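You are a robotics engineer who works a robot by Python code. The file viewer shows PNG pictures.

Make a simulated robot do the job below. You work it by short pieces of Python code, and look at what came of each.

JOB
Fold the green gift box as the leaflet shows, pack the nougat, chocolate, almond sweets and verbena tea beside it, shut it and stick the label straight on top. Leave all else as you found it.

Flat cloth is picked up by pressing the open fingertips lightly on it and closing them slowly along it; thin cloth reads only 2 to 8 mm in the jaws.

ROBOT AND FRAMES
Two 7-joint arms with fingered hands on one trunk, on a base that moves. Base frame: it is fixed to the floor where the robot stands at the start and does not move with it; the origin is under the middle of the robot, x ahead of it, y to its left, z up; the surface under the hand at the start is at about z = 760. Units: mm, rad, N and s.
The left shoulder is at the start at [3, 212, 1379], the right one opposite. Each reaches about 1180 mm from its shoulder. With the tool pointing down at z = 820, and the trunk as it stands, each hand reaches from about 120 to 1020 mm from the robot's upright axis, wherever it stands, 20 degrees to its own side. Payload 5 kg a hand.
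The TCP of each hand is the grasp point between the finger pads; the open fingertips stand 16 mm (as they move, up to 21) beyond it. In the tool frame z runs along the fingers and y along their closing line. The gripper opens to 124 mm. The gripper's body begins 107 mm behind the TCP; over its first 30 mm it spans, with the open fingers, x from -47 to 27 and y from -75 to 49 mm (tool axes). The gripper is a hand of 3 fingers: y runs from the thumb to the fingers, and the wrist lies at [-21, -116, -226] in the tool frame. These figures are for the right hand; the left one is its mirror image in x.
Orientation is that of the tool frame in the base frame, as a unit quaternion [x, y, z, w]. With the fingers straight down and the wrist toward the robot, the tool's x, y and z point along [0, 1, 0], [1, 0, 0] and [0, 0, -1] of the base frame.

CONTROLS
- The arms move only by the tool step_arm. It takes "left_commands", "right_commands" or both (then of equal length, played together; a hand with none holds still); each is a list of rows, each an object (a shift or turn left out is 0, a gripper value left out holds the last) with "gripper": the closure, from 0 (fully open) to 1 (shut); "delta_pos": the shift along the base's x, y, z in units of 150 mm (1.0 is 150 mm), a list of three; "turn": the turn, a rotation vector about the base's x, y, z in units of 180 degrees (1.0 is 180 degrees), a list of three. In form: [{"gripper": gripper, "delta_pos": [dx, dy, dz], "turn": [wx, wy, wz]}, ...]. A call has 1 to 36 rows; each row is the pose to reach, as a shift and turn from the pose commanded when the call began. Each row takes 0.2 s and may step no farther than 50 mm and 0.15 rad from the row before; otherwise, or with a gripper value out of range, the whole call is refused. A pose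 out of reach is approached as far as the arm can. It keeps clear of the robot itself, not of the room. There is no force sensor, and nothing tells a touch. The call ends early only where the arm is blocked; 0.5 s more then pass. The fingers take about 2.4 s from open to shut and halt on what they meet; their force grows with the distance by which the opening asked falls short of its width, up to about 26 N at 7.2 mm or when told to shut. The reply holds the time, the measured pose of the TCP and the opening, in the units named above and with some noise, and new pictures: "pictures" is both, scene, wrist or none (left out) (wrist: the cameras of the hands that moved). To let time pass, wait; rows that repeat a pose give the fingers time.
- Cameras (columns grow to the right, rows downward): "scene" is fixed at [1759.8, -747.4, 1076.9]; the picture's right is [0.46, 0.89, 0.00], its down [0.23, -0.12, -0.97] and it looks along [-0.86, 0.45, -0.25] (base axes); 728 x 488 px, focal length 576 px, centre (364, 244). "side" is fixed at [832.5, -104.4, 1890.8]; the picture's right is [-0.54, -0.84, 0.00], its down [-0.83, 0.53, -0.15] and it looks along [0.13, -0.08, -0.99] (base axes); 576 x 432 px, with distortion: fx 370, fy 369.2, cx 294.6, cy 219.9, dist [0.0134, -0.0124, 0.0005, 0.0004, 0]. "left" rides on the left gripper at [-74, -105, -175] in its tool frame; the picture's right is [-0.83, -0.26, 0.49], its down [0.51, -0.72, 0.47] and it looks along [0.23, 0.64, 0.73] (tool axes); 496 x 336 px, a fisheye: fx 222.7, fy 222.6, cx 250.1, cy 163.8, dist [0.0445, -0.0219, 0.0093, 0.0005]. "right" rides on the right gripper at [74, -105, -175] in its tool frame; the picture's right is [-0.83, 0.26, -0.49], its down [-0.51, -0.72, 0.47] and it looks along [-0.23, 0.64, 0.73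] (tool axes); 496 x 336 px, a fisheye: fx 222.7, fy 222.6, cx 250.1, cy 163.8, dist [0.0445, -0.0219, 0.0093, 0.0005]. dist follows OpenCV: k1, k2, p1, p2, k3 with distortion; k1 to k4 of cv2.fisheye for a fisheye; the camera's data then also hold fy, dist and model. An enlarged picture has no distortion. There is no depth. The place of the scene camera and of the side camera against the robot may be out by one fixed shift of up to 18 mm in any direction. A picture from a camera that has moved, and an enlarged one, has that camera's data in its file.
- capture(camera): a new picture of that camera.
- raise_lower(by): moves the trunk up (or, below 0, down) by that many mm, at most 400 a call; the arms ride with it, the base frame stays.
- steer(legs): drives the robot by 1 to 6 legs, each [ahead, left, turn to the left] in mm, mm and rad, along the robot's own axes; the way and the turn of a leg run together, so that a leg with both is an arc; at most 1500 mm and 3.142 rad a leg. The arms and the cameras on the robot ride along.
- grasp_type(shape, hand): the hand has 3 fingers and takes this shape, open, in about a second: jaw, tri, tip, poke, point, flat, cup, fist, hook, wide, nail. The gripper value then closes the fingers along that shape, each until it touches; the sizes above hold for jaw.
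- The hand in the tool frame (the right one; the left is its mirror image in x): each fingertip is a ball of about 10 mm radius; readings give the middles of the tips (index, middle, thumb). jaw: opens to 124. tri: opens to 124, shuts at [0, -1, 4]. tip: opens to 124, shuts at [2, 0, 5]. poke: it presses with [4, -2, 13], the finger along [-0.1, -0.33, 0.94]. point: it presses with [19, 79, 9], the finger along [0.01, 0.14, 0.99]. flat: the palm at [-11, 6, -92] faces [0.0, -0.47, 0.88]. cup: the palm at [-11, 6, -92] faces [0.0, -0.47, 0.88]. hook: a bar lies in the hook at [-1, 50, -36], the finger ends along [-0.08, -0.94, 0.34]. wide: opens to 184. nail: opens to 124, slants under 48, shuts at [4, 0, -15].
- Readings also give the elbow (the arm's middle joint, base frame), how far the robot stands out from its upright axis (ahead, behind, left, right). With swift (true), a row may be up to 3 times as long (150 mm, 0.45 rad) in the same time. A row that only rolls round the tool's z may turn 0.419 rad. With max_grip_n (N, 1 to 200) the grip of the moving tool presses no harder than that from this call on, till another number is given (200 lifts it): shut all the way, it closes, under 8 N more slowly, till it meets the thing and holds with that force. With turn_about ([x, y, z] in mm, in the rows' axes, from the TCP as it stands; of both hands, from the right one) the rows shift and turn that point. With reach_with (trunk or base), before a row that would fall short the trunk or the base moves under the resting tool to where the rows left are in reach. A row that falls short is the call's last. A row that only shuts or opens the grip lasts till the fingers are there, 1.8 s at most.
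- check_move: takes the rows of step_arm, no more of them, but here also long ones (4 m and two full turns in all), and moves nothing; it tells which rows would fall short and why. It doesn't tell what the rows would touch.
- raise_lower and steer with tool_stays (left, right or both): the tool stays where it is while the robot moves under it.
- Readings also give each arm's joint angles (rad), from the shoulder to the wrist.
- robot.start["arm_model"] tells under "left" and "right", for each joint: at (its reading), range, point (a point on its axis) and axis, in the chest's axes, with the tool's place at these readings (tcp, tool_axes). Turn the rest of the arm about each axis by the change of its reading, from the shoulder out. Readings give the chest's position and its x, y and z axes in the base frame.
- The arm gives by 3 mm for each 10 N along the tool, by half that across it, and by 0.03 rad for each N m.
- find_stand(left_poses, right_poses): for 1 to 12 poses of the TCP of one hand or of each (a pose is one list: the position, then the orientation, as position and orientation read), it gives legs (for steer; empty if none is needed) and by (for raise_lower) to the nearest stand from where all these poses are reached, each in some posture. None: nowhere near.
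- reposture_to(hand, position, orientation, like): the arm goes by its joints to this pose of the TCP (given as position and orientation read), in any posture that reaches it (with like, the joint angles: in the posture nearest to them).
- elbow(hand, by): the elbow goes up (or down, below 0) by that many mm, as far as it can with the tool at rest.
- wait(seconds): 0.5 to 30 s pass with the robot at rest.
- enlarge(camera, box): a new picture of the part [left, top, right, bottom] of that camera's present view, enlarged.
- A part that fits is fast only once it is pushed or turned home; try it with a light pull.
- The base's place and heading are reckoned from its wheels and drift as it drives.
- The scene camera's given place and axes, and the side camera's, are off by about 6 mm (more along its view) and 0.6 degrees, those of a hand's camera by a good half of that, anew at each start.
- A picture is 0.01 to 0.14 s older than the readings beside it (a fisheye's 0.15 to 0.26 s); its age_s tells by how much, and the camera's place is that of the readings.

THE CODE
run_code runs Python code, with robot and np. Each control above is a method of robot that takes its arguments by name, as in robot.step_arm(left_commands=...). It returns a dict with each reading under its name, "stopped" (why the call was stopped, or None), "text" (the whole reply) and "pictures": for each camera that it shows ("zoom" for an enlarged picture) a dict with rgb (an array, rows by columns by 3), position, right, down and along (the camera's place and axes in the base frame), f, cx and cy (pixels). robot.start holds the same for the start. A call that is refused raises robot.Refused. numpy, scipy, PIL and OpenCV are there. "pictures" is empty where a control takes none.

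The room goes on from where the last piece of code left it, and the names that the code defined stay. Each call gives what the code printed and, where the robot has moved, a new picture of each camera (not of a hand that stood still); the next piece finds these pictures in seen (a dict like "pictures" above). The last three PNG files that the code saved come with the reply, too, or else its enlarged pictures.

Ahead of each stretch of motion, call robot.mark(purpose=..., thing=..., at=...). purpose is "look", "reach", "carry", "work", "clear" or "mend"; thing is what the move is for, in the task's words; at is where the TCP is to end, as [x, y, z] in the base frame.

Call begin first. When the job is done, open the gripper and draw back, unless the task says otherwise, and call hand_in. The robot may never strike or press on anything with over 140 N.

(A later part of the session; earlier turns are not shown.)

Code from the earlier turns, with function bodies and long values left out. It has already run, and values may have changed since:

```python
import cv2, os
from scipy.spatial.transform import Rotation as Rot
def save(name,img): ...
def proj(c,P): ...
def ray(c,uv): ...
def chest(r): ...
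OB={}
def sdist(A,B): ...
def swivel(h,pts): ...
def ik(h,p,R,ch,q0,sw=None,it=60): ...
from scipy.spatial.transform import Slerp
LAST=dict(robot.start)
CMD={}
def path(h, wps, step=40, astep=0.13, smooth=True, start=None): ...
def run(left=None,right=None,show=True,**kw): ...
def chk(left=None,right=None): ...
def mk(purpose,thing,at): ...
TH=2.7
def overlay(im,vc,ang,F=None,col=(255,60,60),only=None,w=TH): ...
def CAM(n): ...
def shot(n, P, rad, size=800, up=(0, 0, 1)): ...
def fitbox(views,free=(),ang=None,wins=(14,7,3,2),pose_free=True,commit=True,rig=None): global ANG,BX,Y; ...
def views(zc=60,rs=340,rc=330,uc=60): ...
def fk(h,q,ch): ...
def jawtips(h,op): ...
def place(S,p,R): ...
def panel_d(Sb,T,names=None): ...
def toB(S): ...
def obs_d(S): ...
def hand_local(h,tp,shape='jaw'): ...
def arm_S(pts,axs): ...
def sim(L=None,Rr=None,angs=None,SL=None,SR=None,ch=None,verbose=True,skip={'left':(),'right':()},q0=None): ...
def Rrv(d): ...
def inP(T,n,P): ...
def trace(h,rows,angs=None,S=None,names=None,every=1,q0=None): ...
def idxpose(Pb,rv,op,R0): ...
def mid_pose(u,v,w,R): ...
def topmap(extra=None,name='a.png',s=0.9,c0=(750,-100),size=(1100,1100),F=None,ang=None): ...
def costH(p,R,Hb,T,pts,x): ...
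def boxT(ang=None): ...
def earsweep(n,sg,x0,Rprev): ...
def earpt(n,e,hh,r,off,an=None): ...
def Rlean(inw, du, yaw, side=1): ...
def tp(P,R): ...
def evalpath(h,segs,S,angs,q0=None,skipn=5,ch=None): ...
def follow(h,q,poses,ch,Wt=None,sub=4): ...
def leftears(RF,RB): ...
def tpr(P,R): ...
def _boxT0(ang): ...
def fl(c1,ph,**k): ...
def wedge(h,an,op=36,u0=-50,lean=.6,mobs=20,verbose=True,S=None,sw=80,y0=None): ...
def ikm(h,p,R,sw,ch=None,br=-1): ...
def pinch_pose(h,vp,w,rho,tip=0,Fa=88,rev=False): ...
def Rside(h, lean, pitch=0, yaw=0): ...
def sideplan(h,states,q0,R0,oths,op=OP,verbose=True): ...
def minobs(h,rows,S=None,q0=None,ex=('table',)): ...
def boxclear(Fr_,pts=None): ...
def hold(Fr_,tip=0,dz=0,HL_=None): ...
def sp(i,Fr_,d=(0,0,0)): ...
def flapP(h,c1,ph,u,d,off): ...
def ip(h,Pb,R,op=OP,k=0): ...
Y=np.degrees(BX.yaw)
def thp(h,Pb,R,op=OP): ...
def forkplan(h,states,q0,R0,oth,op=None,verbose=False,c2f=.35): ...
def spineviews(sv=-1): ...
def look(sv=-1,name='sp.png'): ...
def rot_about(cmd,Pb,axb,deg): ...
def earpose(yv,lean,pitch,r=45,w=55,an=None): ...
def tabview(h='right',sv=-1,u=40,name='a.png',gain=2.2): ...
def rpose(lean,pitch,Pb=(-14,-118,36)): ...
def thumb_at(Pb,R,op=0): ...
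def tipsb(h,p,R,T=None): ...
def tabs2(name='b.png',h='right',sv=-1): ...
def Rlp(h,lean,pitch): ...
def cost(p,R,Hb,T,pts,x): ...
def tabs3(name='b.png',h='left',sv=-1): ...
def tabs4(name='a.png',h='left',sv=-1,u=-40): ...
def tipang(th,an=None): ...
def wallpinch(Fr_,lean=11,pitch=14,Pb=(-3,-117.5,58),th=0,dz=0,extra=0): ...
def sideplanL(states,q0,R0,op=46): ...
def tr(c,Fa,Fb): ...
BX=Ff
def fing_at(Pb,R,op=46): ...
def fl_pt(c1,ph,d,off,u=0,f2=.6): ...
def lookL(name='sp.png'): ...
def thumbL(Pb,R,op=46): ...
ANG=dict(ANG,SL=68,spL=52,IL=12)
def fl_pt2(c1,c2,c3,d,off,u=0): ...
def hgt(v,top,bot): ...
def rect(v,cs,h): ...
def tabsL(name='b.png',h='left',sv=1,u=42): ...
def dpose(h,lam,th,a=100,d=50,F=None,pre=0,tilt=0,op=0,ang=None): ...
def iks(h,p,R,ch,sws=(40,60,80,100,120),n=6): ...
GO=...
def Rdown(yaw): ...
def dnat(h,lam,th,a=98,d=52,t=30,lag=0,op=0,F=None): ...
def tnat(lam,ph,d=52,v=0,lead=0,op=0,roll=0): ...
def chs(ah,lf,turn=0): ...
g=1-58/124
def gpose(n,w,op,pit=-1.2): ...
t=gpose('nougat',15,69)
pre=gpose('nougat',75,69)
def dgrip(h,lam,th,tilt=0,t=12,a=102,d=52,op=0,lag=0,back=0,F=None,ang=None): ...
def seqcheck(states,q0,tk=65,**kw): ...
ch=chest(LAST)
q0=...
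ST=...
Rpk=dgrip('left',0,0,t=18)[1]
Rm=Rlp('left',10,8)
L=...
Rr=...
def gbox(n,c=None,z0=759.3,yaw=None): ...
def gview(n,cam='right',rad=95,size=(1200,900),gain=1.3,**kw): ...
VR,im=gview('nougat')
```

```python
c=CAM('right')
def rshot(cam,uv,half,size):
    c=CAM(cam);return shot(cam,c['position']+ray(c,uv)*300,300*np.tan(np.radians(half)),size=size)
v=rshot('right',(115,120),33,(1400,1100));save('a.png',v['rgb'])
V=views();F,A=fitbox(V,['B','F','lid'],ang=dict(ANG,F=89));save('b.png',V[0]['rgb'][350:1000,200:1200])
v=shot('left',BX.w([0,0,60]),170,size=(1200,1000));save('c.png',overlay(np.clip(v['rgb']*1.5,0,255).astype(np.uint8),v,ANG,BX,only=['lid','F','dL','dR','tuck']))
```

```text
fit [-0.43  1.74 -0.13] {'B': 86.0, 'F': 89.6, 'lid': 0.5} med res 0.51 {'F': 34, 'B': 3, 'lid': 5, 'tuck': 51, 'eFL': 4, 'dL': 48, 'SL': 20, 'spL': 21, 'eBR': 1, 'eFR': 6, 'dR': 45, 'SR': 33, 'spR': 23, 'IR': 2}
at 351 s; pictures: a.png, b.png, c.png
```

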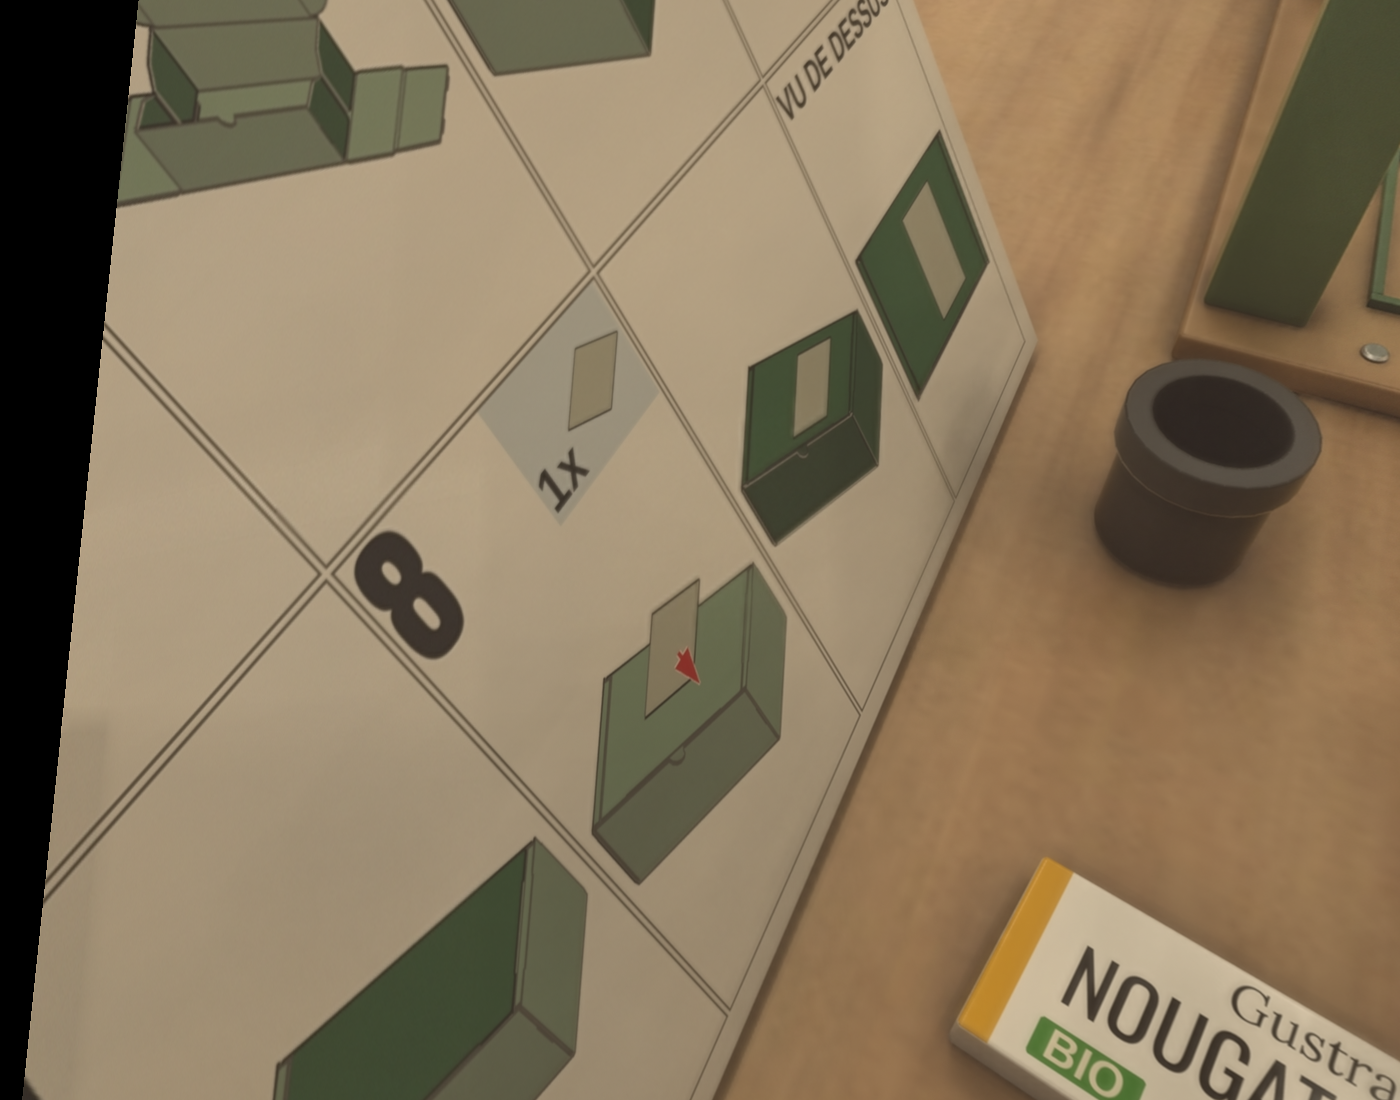

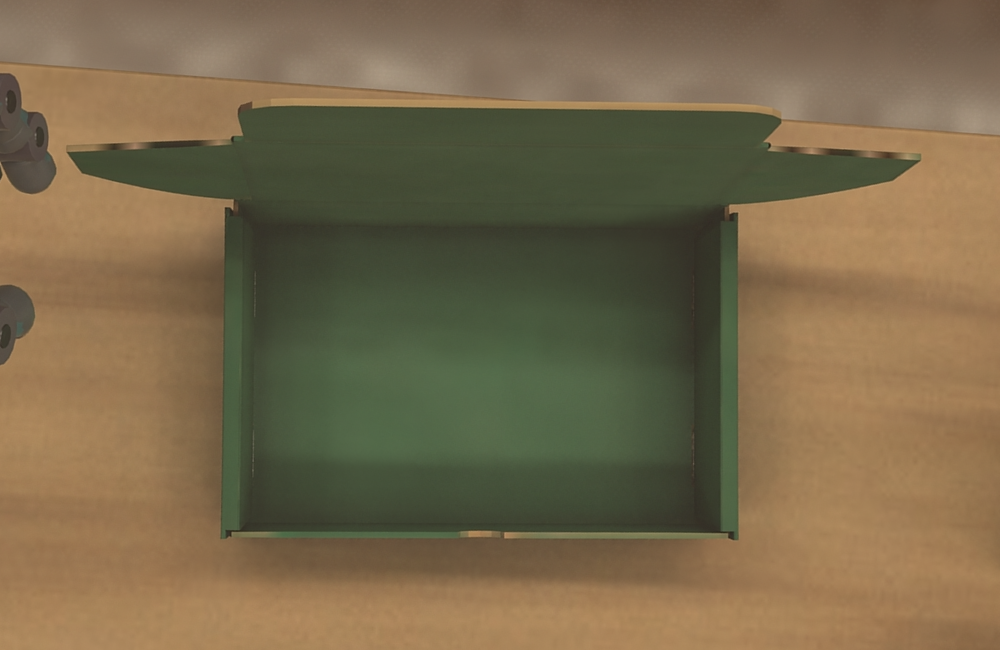

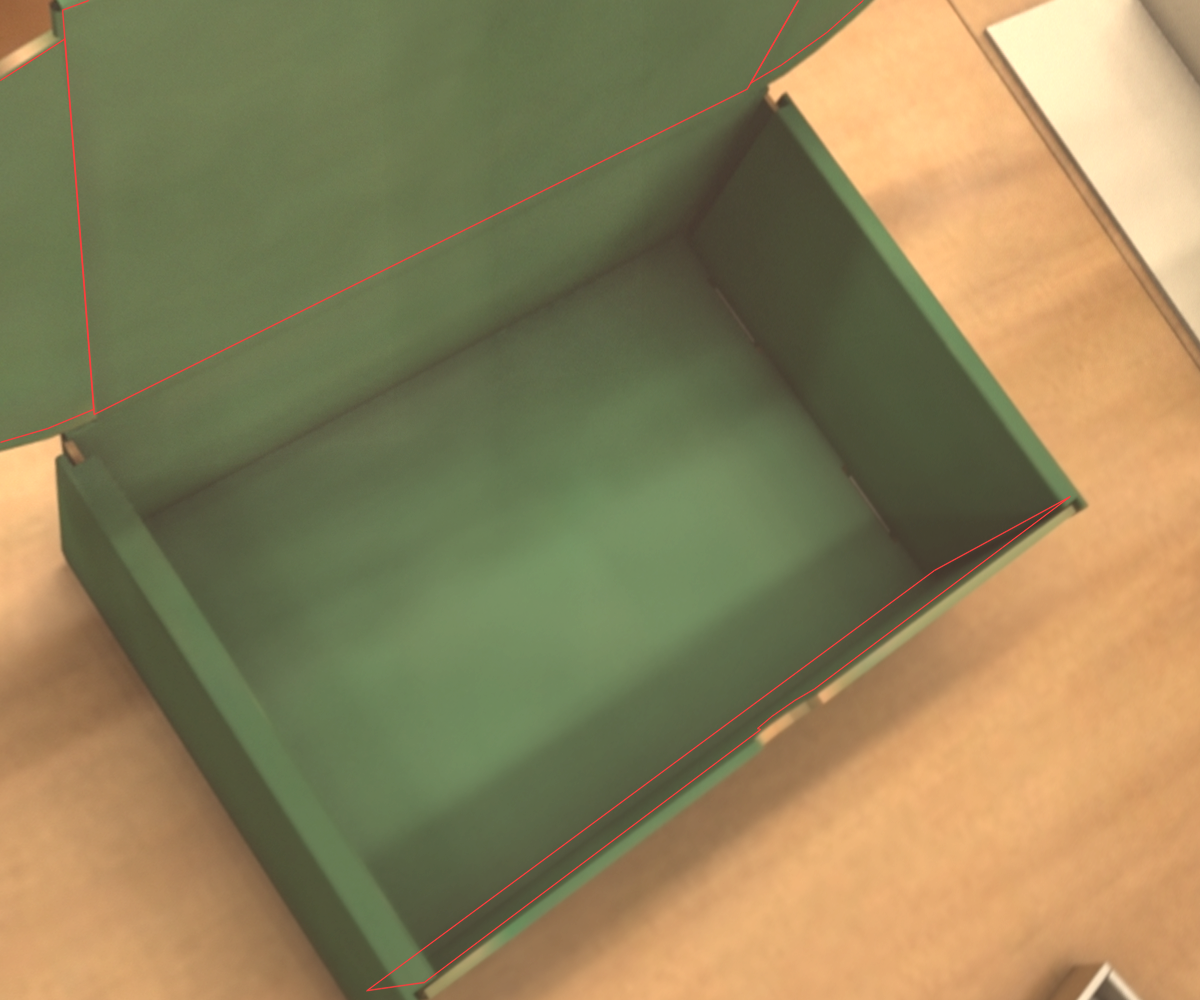

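```python
t=gpose('nougat',15,69);t[0]=t[0]+[1,0,0]
Rr=path('right',[[t[0]+[0,0,12],t[1],1-62/124],[t[0],t[1],1-60/124]],step=20)
mk('reach','nougat',t[0])
r=run(right=Rr+[[t[0],t[1],1-60/124],[t[0],t[1],1.0]],max_grip_n=14)
VR,im=gview('nougat');save('a.png',im)
```

```text
left jaw tcp(box) [ 49.62 198.14 248.1 ] err [-0.36 -0.23 -1.9 ] [-0.2  -0.01 -0.18] open 36.0 sw 113 (203, 'lstand')
    tips(tool) [[-8.0, 28.4, 5.2], [15.2, 28.0, 4.8], [0.3, -29.4, 4.4]] box [[77.8, 188.9, 243.7], [76.9, 211.0, 236.9], [20.0, 197.1, 245.8]] q [1.871, 0.728, -2.169, 2.068, -2.412, 0.826, -1.206]
right jaw tcp(box) [-227.13 -469.82   17.9 ] err [-1.08  1.24  2.9 ] [ 0.19 -0.37 -0.03] open 40.9 sw 112 (44, 'div')
    tips(tool) [[8.0, 29.3, 5.4], [-14.6, 28.5, 4.6], [1.1, -32.3, 3.2]] box [[-226.1, -500.3, 13.0], [-247.9, -494.3, 13.7], [-218.6, -438.7, 14.2]] q [0.548, 1.381, -1.187, 1.864, 0.649, -1.449, 2.525]
at 354 s; pictures: scene, right, side, a.png
```

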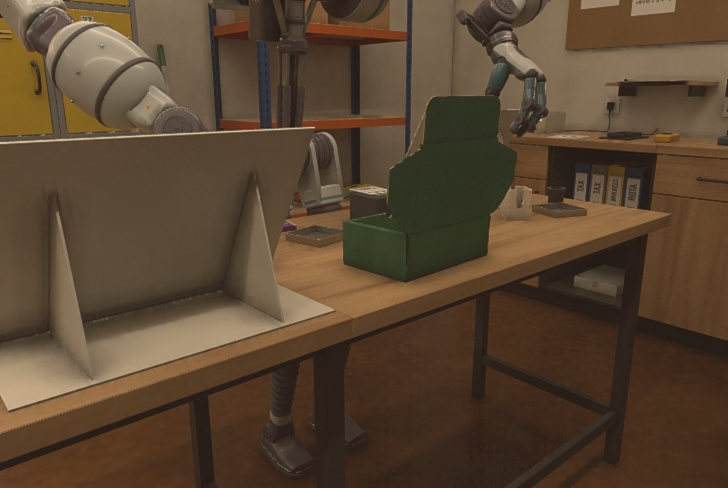

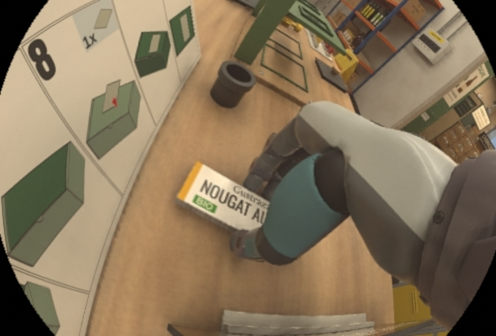

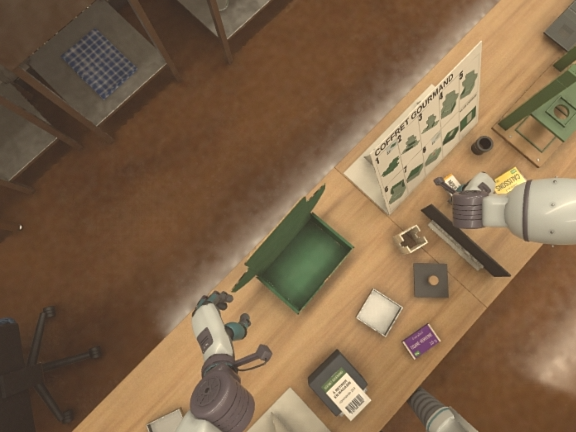

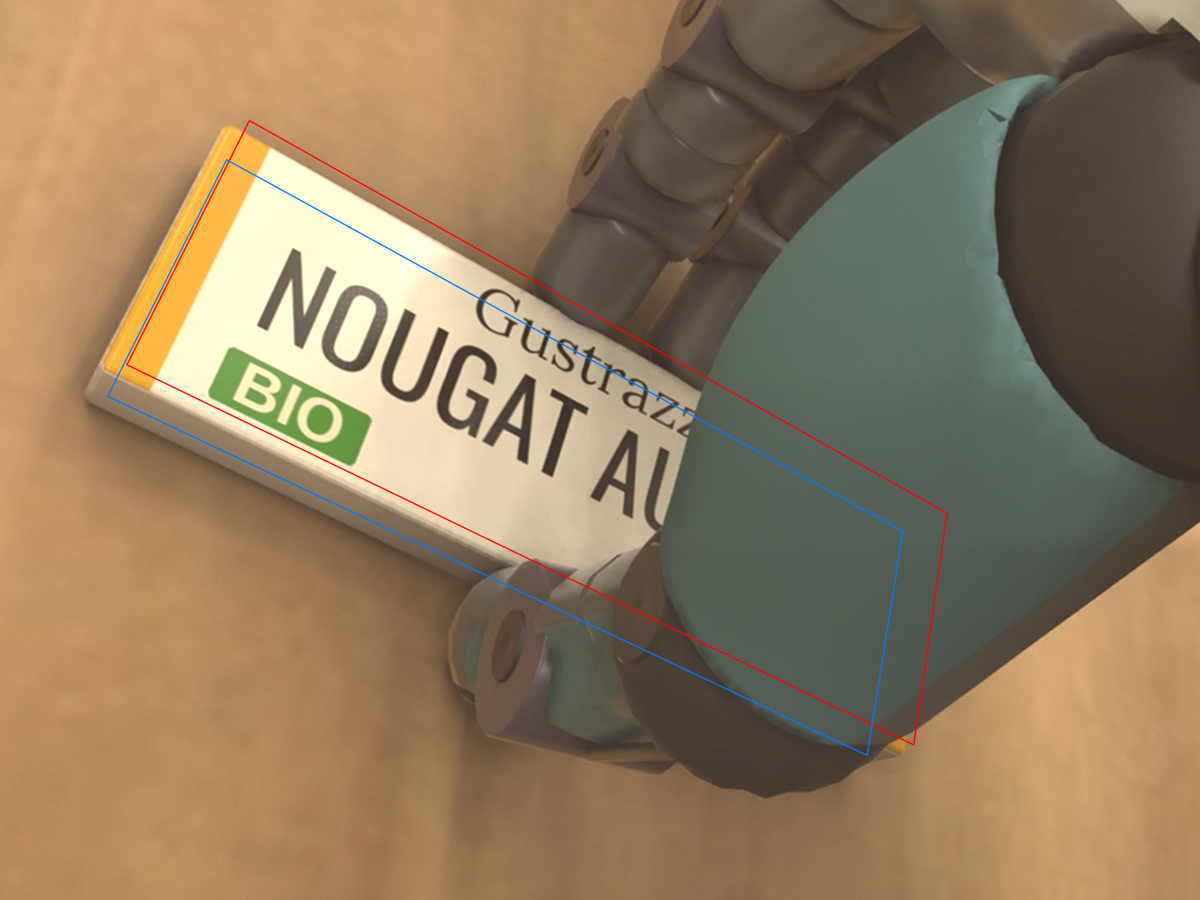

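```python
def packS(n,p,R,dz=9.5):
    G=GO[n];P=np.array([[a*(G['l']/2-7)-2,b*(G['w']/2-7),dz] for a in np.linspace(-1,1,7) for b in(-1,0,1)]);return np.c_[P@R.T+p,np.full(len(P),9.)]
def packcheck(n,rows):
    bo=bb=(1e9,)
    for i,(p,R,g) in enumerate(rows):
        S=packS(n,p,R);od=obs_d(S);od[list(OB).index('table')]+=50;j=np.unravel_index(np.argmin(od),od.shape);bo=min(bo,(round(od[j]),i,list(OB)[j[0]]))
        pd=panel_d(toB(S),boxT());pd.pop('base');k=min(pd,key=lambda k:pd[k].min());bb=min(bb,(round(pd[k].min()),i,k))
    print('pack',bo,bb)
def placepose(w,op=0,u=-2,v=0): 
    R=Rdown(Y)@Rot.from_euler('x',np.radians(-1.2)).as_matrix();return [BX.w([u,v,w])+R[:,0]*2,R,1-op/124]
def Rmid(R0,R1,s): return Slerp([0,1],Rot.from_matrix([R0,R1]))(s).as_matrix()
p0,R0,_=CMD['right']
mk('carry','nougat',placepose(18)[0])
r=run(right=path('right',[[p0+[0,0,8],R0,1],[p0+[0,0,30],R0,1]],step=12))
VR,im=gview('nougat',z0=759.3+30);save('a.png',im)
pp=placepose(112)
Rr=path('right',[[p0+[-10,15,105],Rmid(R0,pp[1],.06),1],[np.array([755,-500,900.]),Rmid(R0,pp[1],.45),1],[BX.w([-75,-110,135]),Rmid(R0,pp[1],.92),1],[BX.w([-10,-10,122]),pp[1],1],pp],step=42)
print(len(Rr));sim(None,Rr,SR=hand_local('right',LAST['right_fingertips']));packcheck('nougat',Rr)
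```

```text
left jaw tcp(box) [ 49.53 198.17 248.3 ] err [-0.46 -0.2  -1.7 ] [-0.22 -0.17 -0.16] open 36.0 sw 113 (203, 'lstand')
    tips(tool) [[-8.0, 28.4, 5.2], [15.2, 28.0, 4.8], [0.3, -29.4, 4.4]] box [[77.7, 188.9, 244.0], [76.9, 211.1, 237.2], [19.9, 197.1, 246.0]] q [1.871, 0.728, -2.169, 2.068, -2.412, 0.826, -1.206]
right jaw tcp(box) [-225.54 -470.42   47.6 ] err [0.52 0.65 2.6 ] [ 0.16 -0.48 -0.14] open 38.7 sw 111 (57, 'div')
    tips(tool) [[8.5, 27.5, 4.8], [-16.1, 28.8, 5.2], [-0.3, -31.6, 3.6]] box [[-223.6, -499.2, 43.3], [-247.9, -494.8, 42.7], [-218.5, -439.7, 43.5]] q [0.56, 1.421, -1.164, 1.915, 0.677, -1.475, 2.513]
19
left obs (205, 0, 51, 'lstand') box (37, 0, 0, 'dL') ikerr 0.0 lim 0.40 |q6|min 0.83 sw end 113 q [ 1.88  0.73 -2.17  2.07 -2.4   0.83 -1.21]
right obs (31, 4, 16, 'div') box (16, 18, 12, 'lid') ikerr 0.0 lim 0.13 |q6|min 1.20 sw end 75 q [ 0.85  0.87 -1.24  2.06  0.35 -1.22  1.2 ]
between 151 at 18 of 19
pack (27, 4, 'div') (28, 16, 'spR')
at 355 s; pictures: scene, right, side, a.png
```

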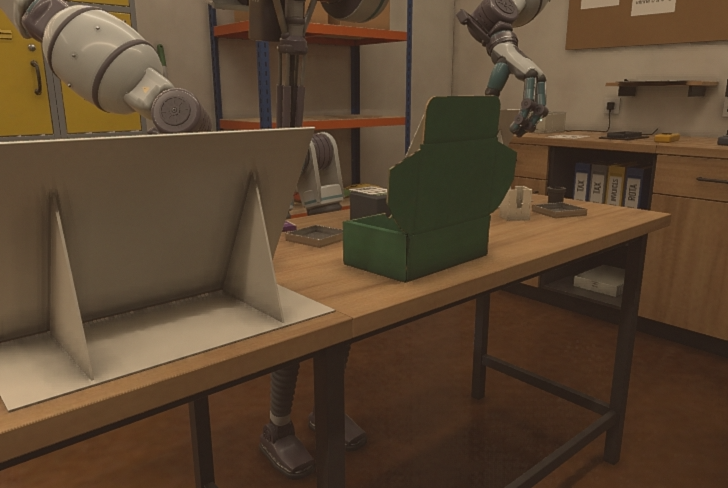

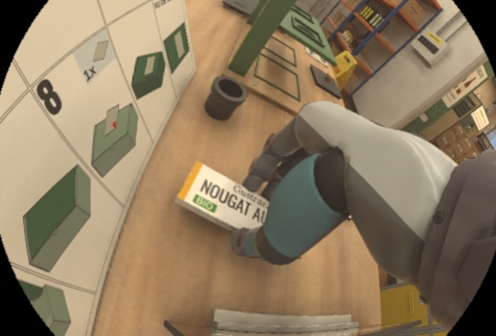

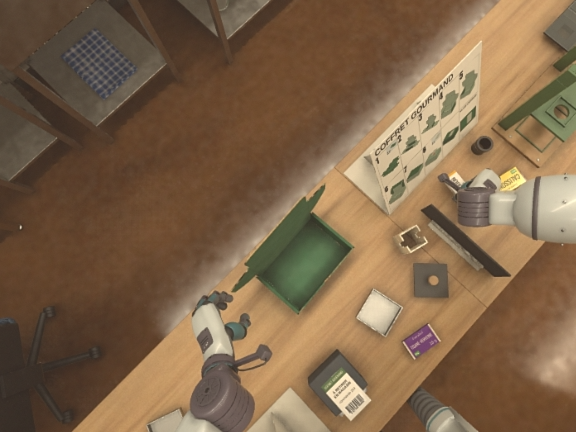

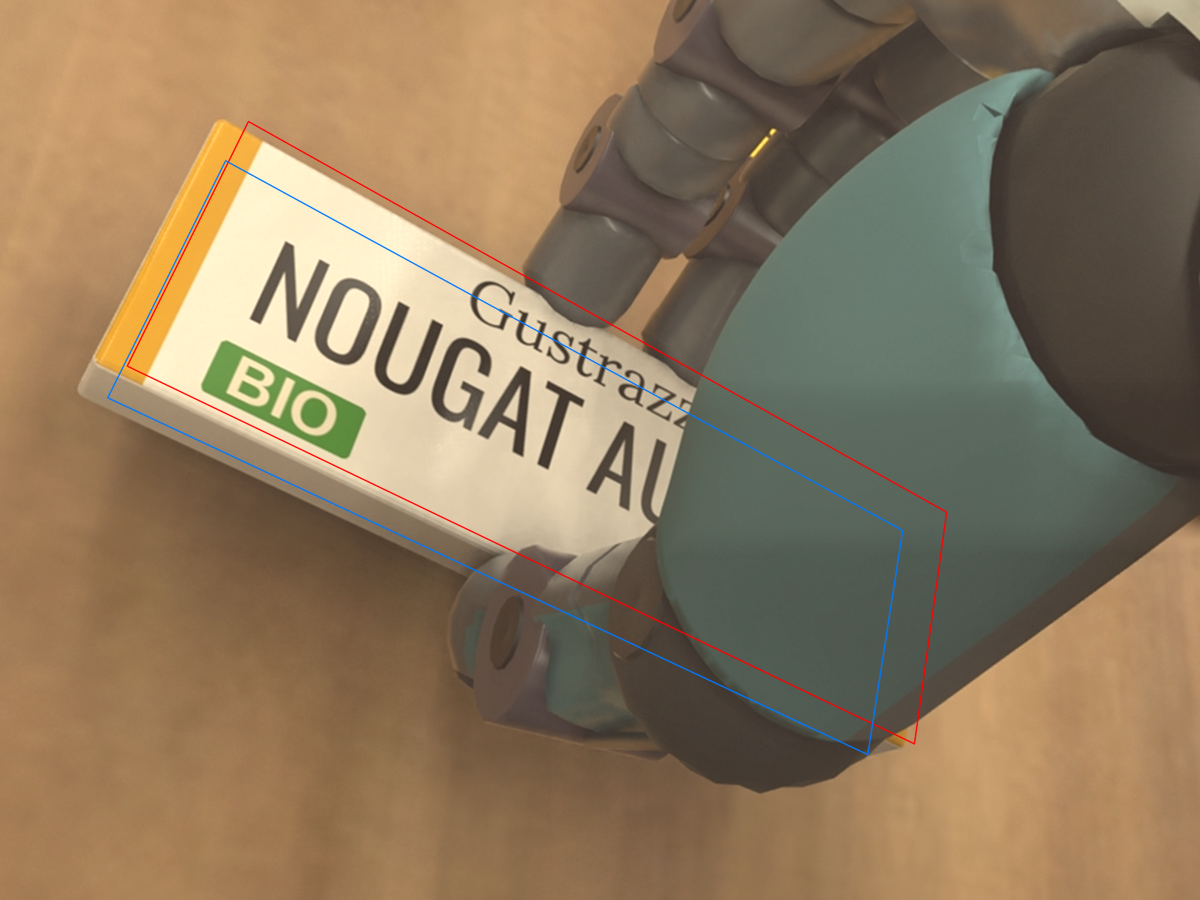

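```python
r=run(right=Rr,max_grip_n=9)
def boxcams(name='a.png'):
    a=shot('left',BX.w([0,0,60]),130,size=(900,800));b=shot('right',BX.w([0,20,60]),130,size=(900,800))
    save(name,np.clip(np.hstack([a['rgb']*1.5,b['rgb']*1.5]),0,255).astype(np.uint8))
boxcams()
v=shot('scene',BX.w([-10,0,120]),150,size=(1300,900));save('b.png',np.clip(v['rgb']*1.5,0,255).astype(np.uint8))
for w in(90,60,40,18):
    p=placepose(w);S=toB(place(hand_local('right',jawtips('right',50)),p[0],p[1]));pd=panel_d(S,boxT(),['F','B','lid']);print(w,{k:v.min().round(1) for k,v in pd.items()})
```

```text
left jaw tcp(box) [ 50.15 197.46 248.  ] err [ 0.16 -0.91 -2.  ] [-0.13 -0.1  -0.17] open 36.0 sw 113 (203, 'lstand')
    tips(tool) [[-8.0, 28.4, 5.2], [15.2, 28.0, 4.8], [0.3, -29.4, 4.4]] box [[78.3, 188.2, 243.7], [77.5, 210.4, 236.9], [20.5, 196.4, 245.7]] q [1.874, 0.728, -2.168, 2.07, -2.41, 0.826, -1.208]
right jaw tcp(box) [ -2.89   1.82 116.6 ] err [-0.89 -0.18  4.6 ] [ 0.15  0.03 -0.01] open 38.8 sw 75 (196, 'rcup')
    tips(tool) [[8.5, 27.5, 4.8], [-16.1, 28.8, 5.2], [-0.3, -31.6, 3.6]] box [[24.7, 10.3, 112.4], [26.0, -14.3, 111.9], [-34.4, 1.5, 112.4]] q [0.85, 0.873, -1.234, 2.073, 0.353, -1.23, 1.19]
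90 {'F': np.float64(26.6), 'B': np.float64(25.2), 'lid': np.float64(10.8)}
60 {'F': np.float64(16.0), 'B': np.float64(15.8), 'lid': np.float64(9.0)}
40 {'F': np.float64(13.6), 'B': np.float64(7.8), 'lid': np.float64(7.8)}
18 {'F': np.float64(8.4), 'B': np.float64(6.2), 'lid': np.float64(16.6)}
at 359 s; pictures: scene, right, side, a.png, b.png
```

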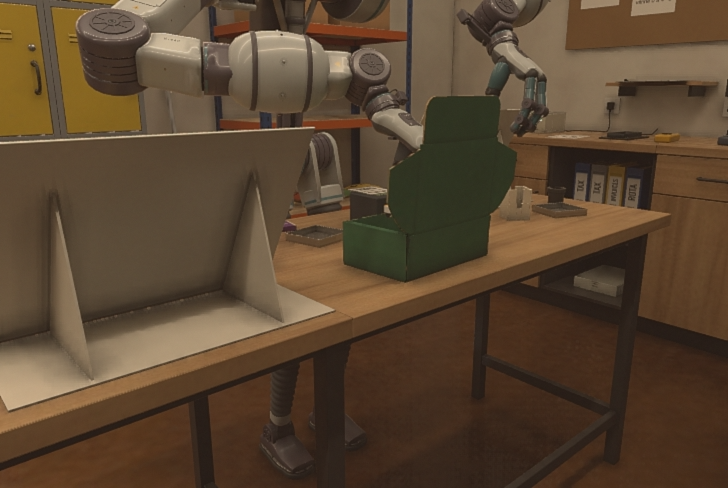

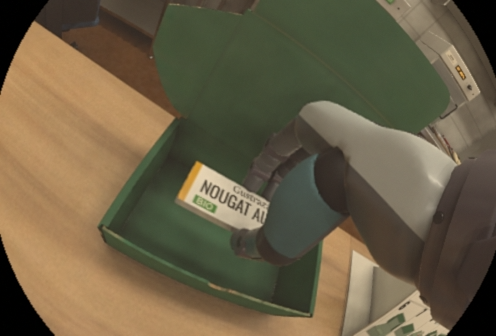

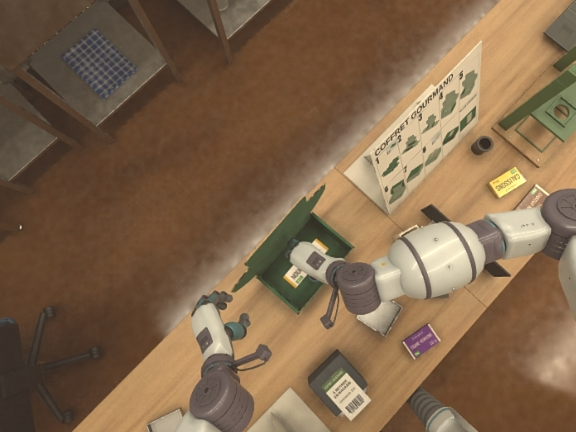

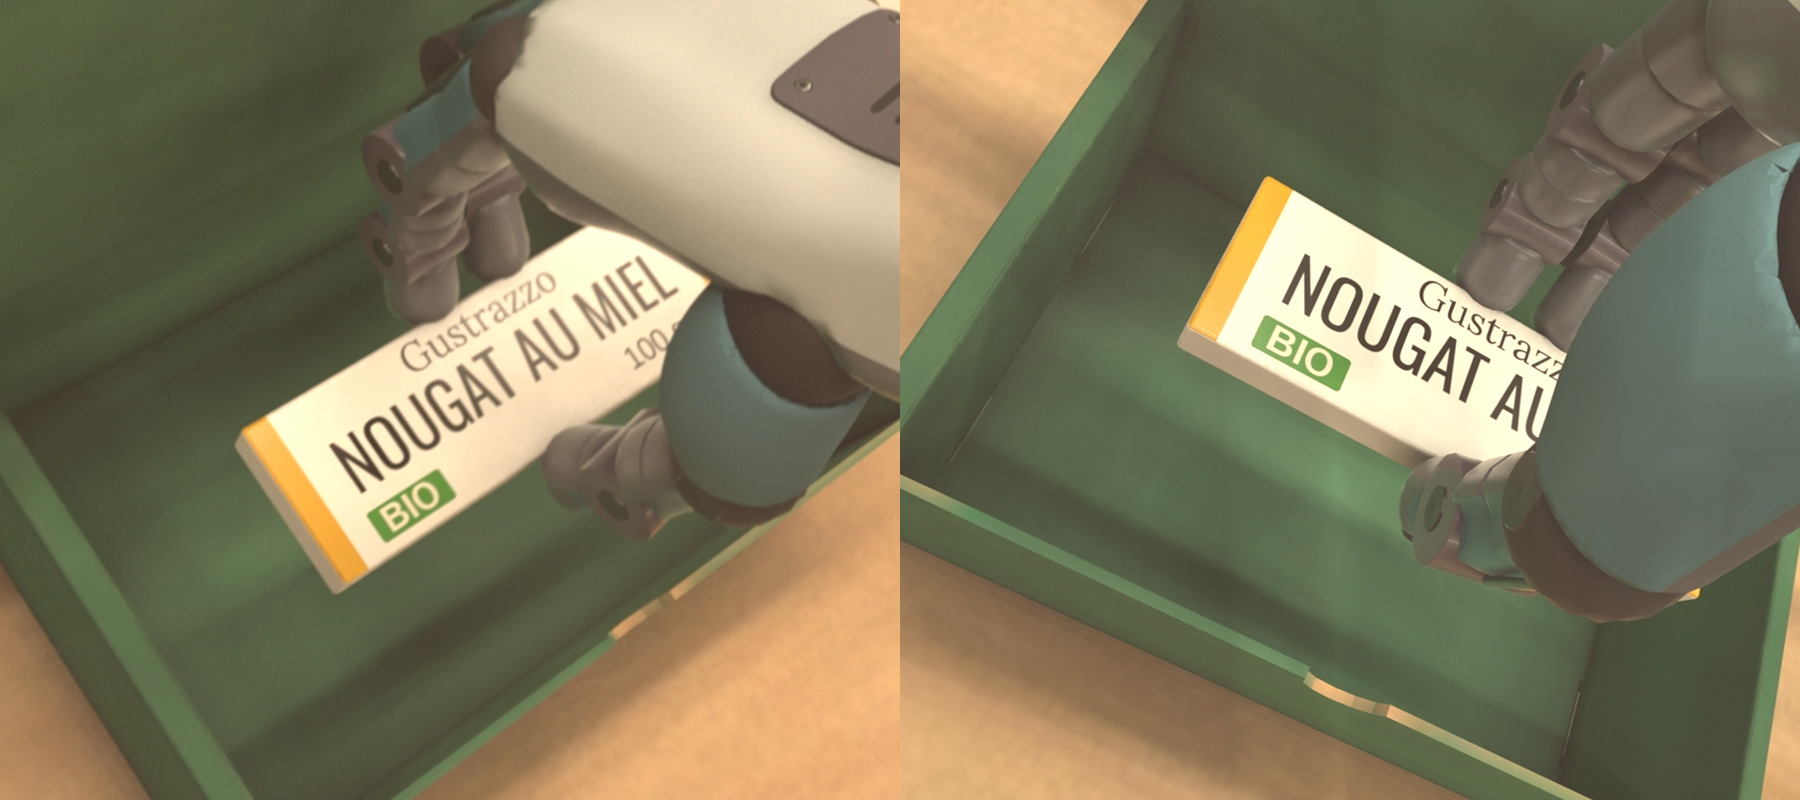

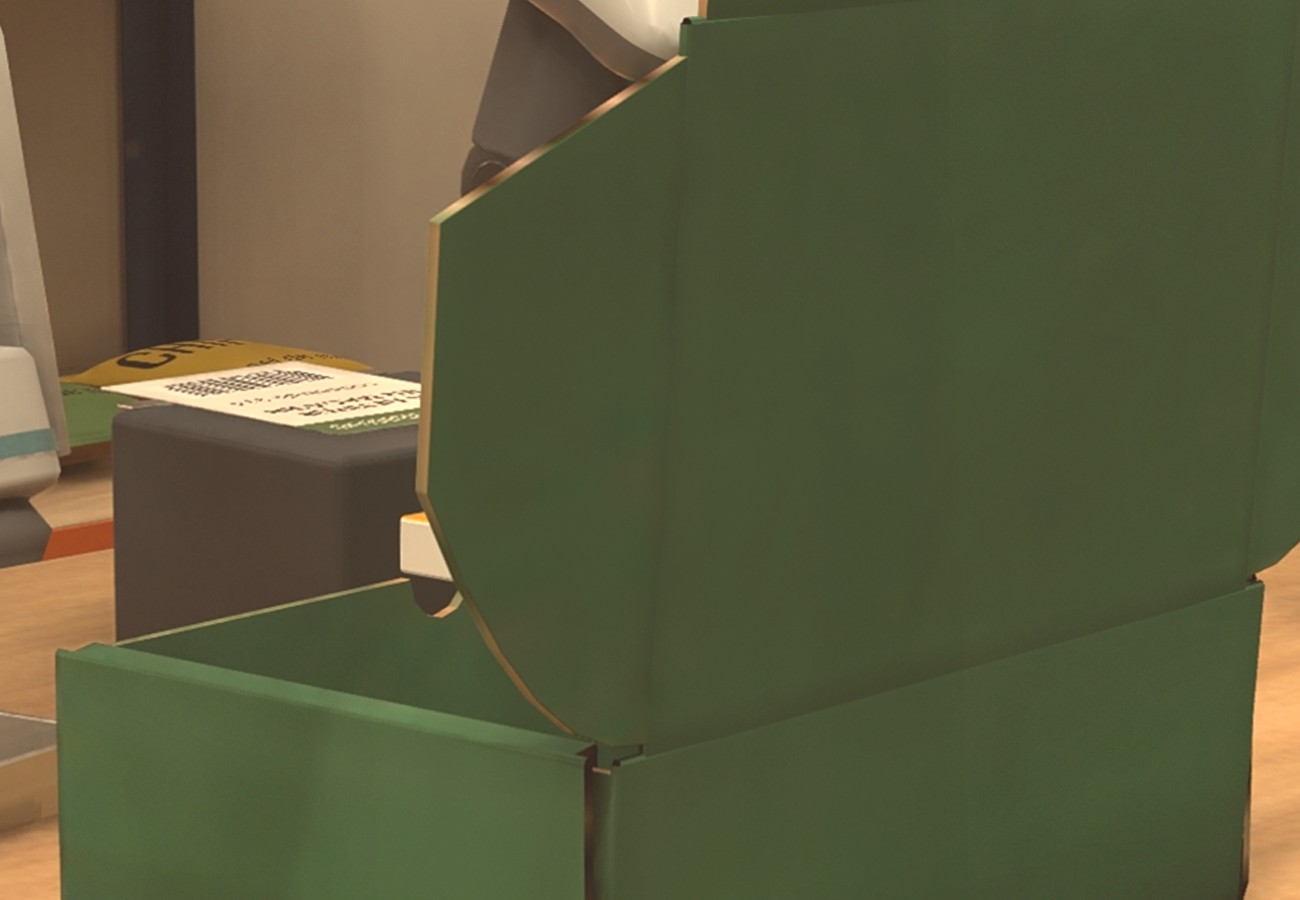

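```python
def wof(v,uv,ub,vb):
    # height at which the ray passes the vertical line through box point (ub,vb)
    d=ray(v,uv);c=v['position'];B=BX.w([ub,vb,0]);s=((B-c)[:2]@d[:2])/(d[:2]@d[:2]);return BX.b(c+d*s)
print(wof(v,(402,572),-26,-64),wof(v,(402,517),-26,-64))
pl=placepose(16.5,u=-3);pl=[pl[0],pl[1],1]
Rr=path('right',[[pl[0]+[0,0,45],pl[1],1],[pl[0]+[0,0,10],pl[1],1]],step=24)+[[pl[0]+[0,0,3],pl[1],1],pl,pl]
r=run(right=Rr+[[pl[0],pl[1],1-53/124]])
boxcams()
```

```text
[-27.38 -65.3   99.18] [-27.29 -65.22 111.7 ]
left jaw tcp(box) [ 50.26 197.84 247.8 ] err [ 0.28 -0.53 -2.2 ] [-0.13 -0.1  -0.17] open 36.0 sw 113 (203, 'lstand')
    tips(tool) [[-8.0, 28.4, 5.2], [15.2, 28.0, 4.8], [0.3, -29.4, 4.4]] box [[78.4, 188.6, 243.5], [77.6, 210.8, 236.7], [20.6, 196.8, 245.5]] q [1.874, 0.728, -2.169, 2.07, -2.41, 0.826, -1.208]
right jaw tcp(box) [-2.66  2.58 19.3 ] err [0.34 0.58 2.8 ] [ 0.11  0.28 -0.01] open 54.1 sw 75 (124, 'rcup')
    tips(tool) [[9.2, 35.5, 4.6], [-16.5, 36.9, 4.8], [-0.6, -38.3, 3.2]] box [[32.9, 11.8, 15.3], [34.3, -13.9, 15.1], [-40.9, 2.0, 15.5]] q [0.754, 0.815, -1.271, 1.916, 0.229, -1.094, 1.22]
at 362 s; pictures: scene, right, side, a.png
```

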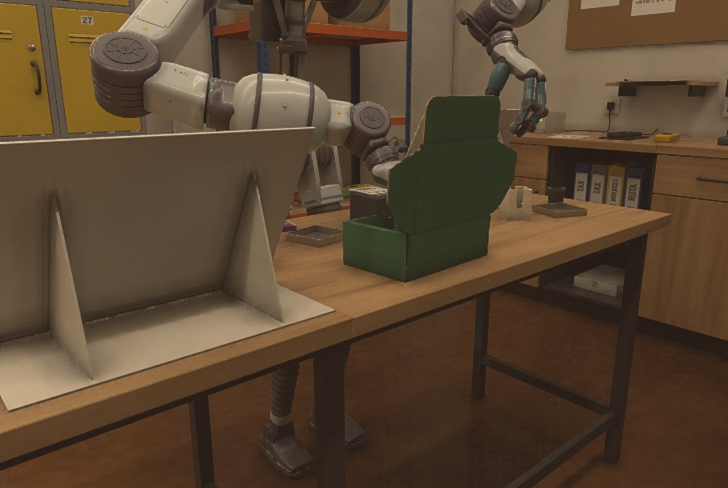

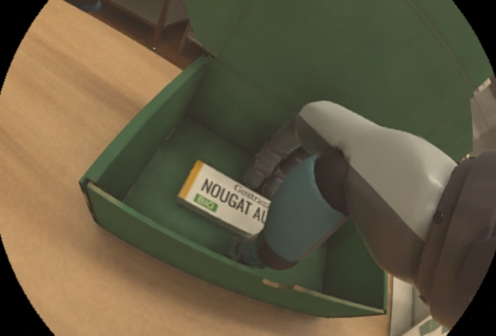

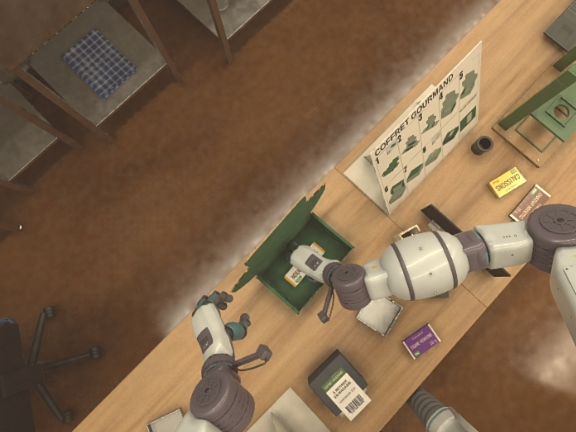

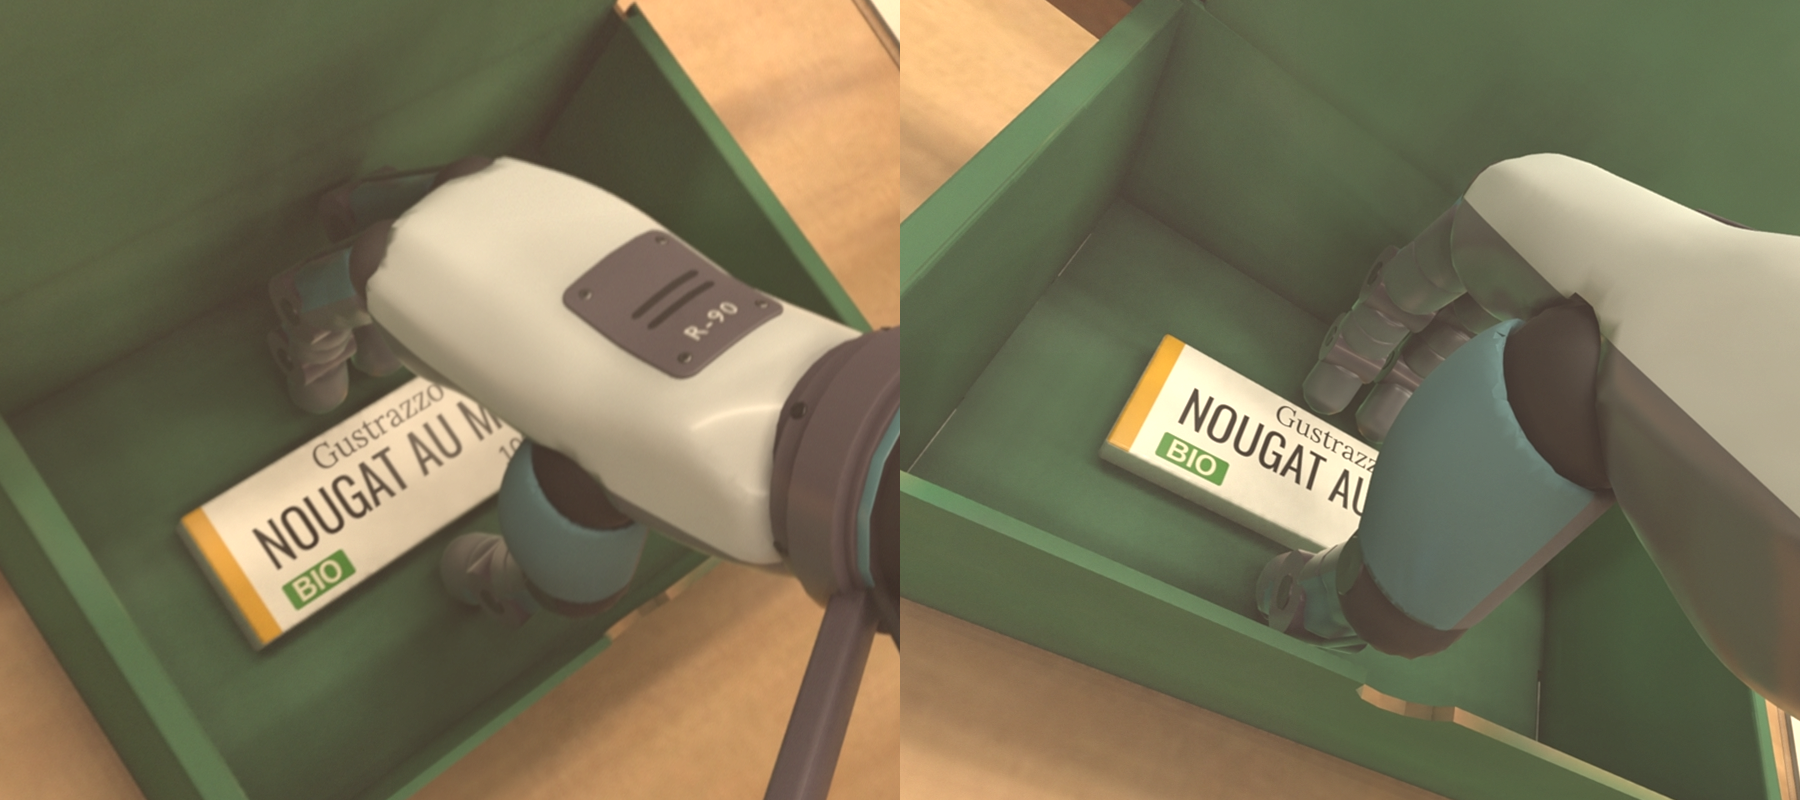

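```python
def togood(n,op,wpre=62,via=True):
    p0,R0,g0=CMD['right'];pre=gpose(n,wpre,op);b=BX.b(p0)
    up=[BX.w([b[0]-1,b[1],92]),R0,g0];W=[up,[BX.w([-22,-25,128]),R0,g0]]
    if via: W+=[[np.array([735,-440,897.]),Rmid(R0,pre[1],.45),(g0+pre[2])/2],[np.r_[pre[0][:2]+[12,110],888],Rmid(R0,pre[1],.9),pre[2]],[pre[0]+[0,12,28],pre[1],pre[2]]]
    else: W+=[[BX.w([-150,-50,135]),Rmid(R0,pre[1],.4),(g0+pre[2])/2],[pre[0]+[25,8,35],pre[1],pre[2]]]
    return path('right',W+[pre],step=42)
Rr=togood('chocolate',76);print(len(Rr));sim(None,Rr)
mk('reach','chocolate',gpose('chocolate',12,70)[0])
r=run(right=Rr)
VR,im=gview('chocolate');save('a.png',im)
V=views();F,A=fitbox(V,['B','F','lid']);save('b.png',V[0]['rgb'][350:1000,200:1200])
```

```text
20
left obs (205, 0, 51, 'lstand') box (37, 0, 0, 'dL') ikerr 0.0 lim 0.40 |q6|min 0.83 sw end 113 q [ 1.88  0.73 -2.17  2.07 -2.4   0.83 -1.21]
right obs (32, 12, 16, 'div') box (9, 0, 12, 'lid') ikerr 0.0 lim 0.15 |q6|min 0.01 sw end 127 q [ 1.62  2.06 -2.33  1.71 -0.63  0.24  1.83]
between 153 at 0 of 20
left jaw tcp(box) [ 49.12 197.88 248.6 ] err [-0.86 -0.5  -1.4 ] [-0.2  -0.01 -0.18] open 36.0 sw 113 (202, 'lstand')
    tips(tool) [[-8.0, 28.4, 5.2], [15.2, 28.0, 4.8], [0.3, -29.4, 4.4]] box [[77.3, 188.6, 244.2], [76.4, 210.8, 237.4], [19.5, 196.8, 246.3]] q [1.874, 0.728, -2.169, 2.07, -2.41, 0.826, -1.208]
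right jaw tcp(box) [-412.64 -580.93   63.  ] err [-1.2   0.07  1.  ] [ 0.17  0.03 -0.16] open 77.1 sw 128 (83, 'press')
    tips(tool) [[7.6, 47.8, 5.4], [-16.5, 46.5, 5.3], [-0.3, -48.1, 3.4]] box [[-364.5, -574.8, 58.6], [-366.6, -598.8, 58.6], [-460.6, -579.8, 58.6]] q [1.609, 2.054, -2.328, 1.709, -0.576, 0.239, 1.791]
fit [-0.18 -0.   -0.01] {'B': 85.9, 'F': 89.8, 'lid': 0.6} med res 0.50 {'F': 31, 'B': 3, 'lid': 5, 'tuck': 51, 'eFL': 4, 'dL': 49, 'SL': 19, 'spL': 21, 'eBR': 1, 'eFR': 4, 'dR': 43, 'SR': 33, 'spR': 23, 'eBL': 1, 'IR': 2}
at 367 s; pictures: scene, right, side, a.png, b.png
```

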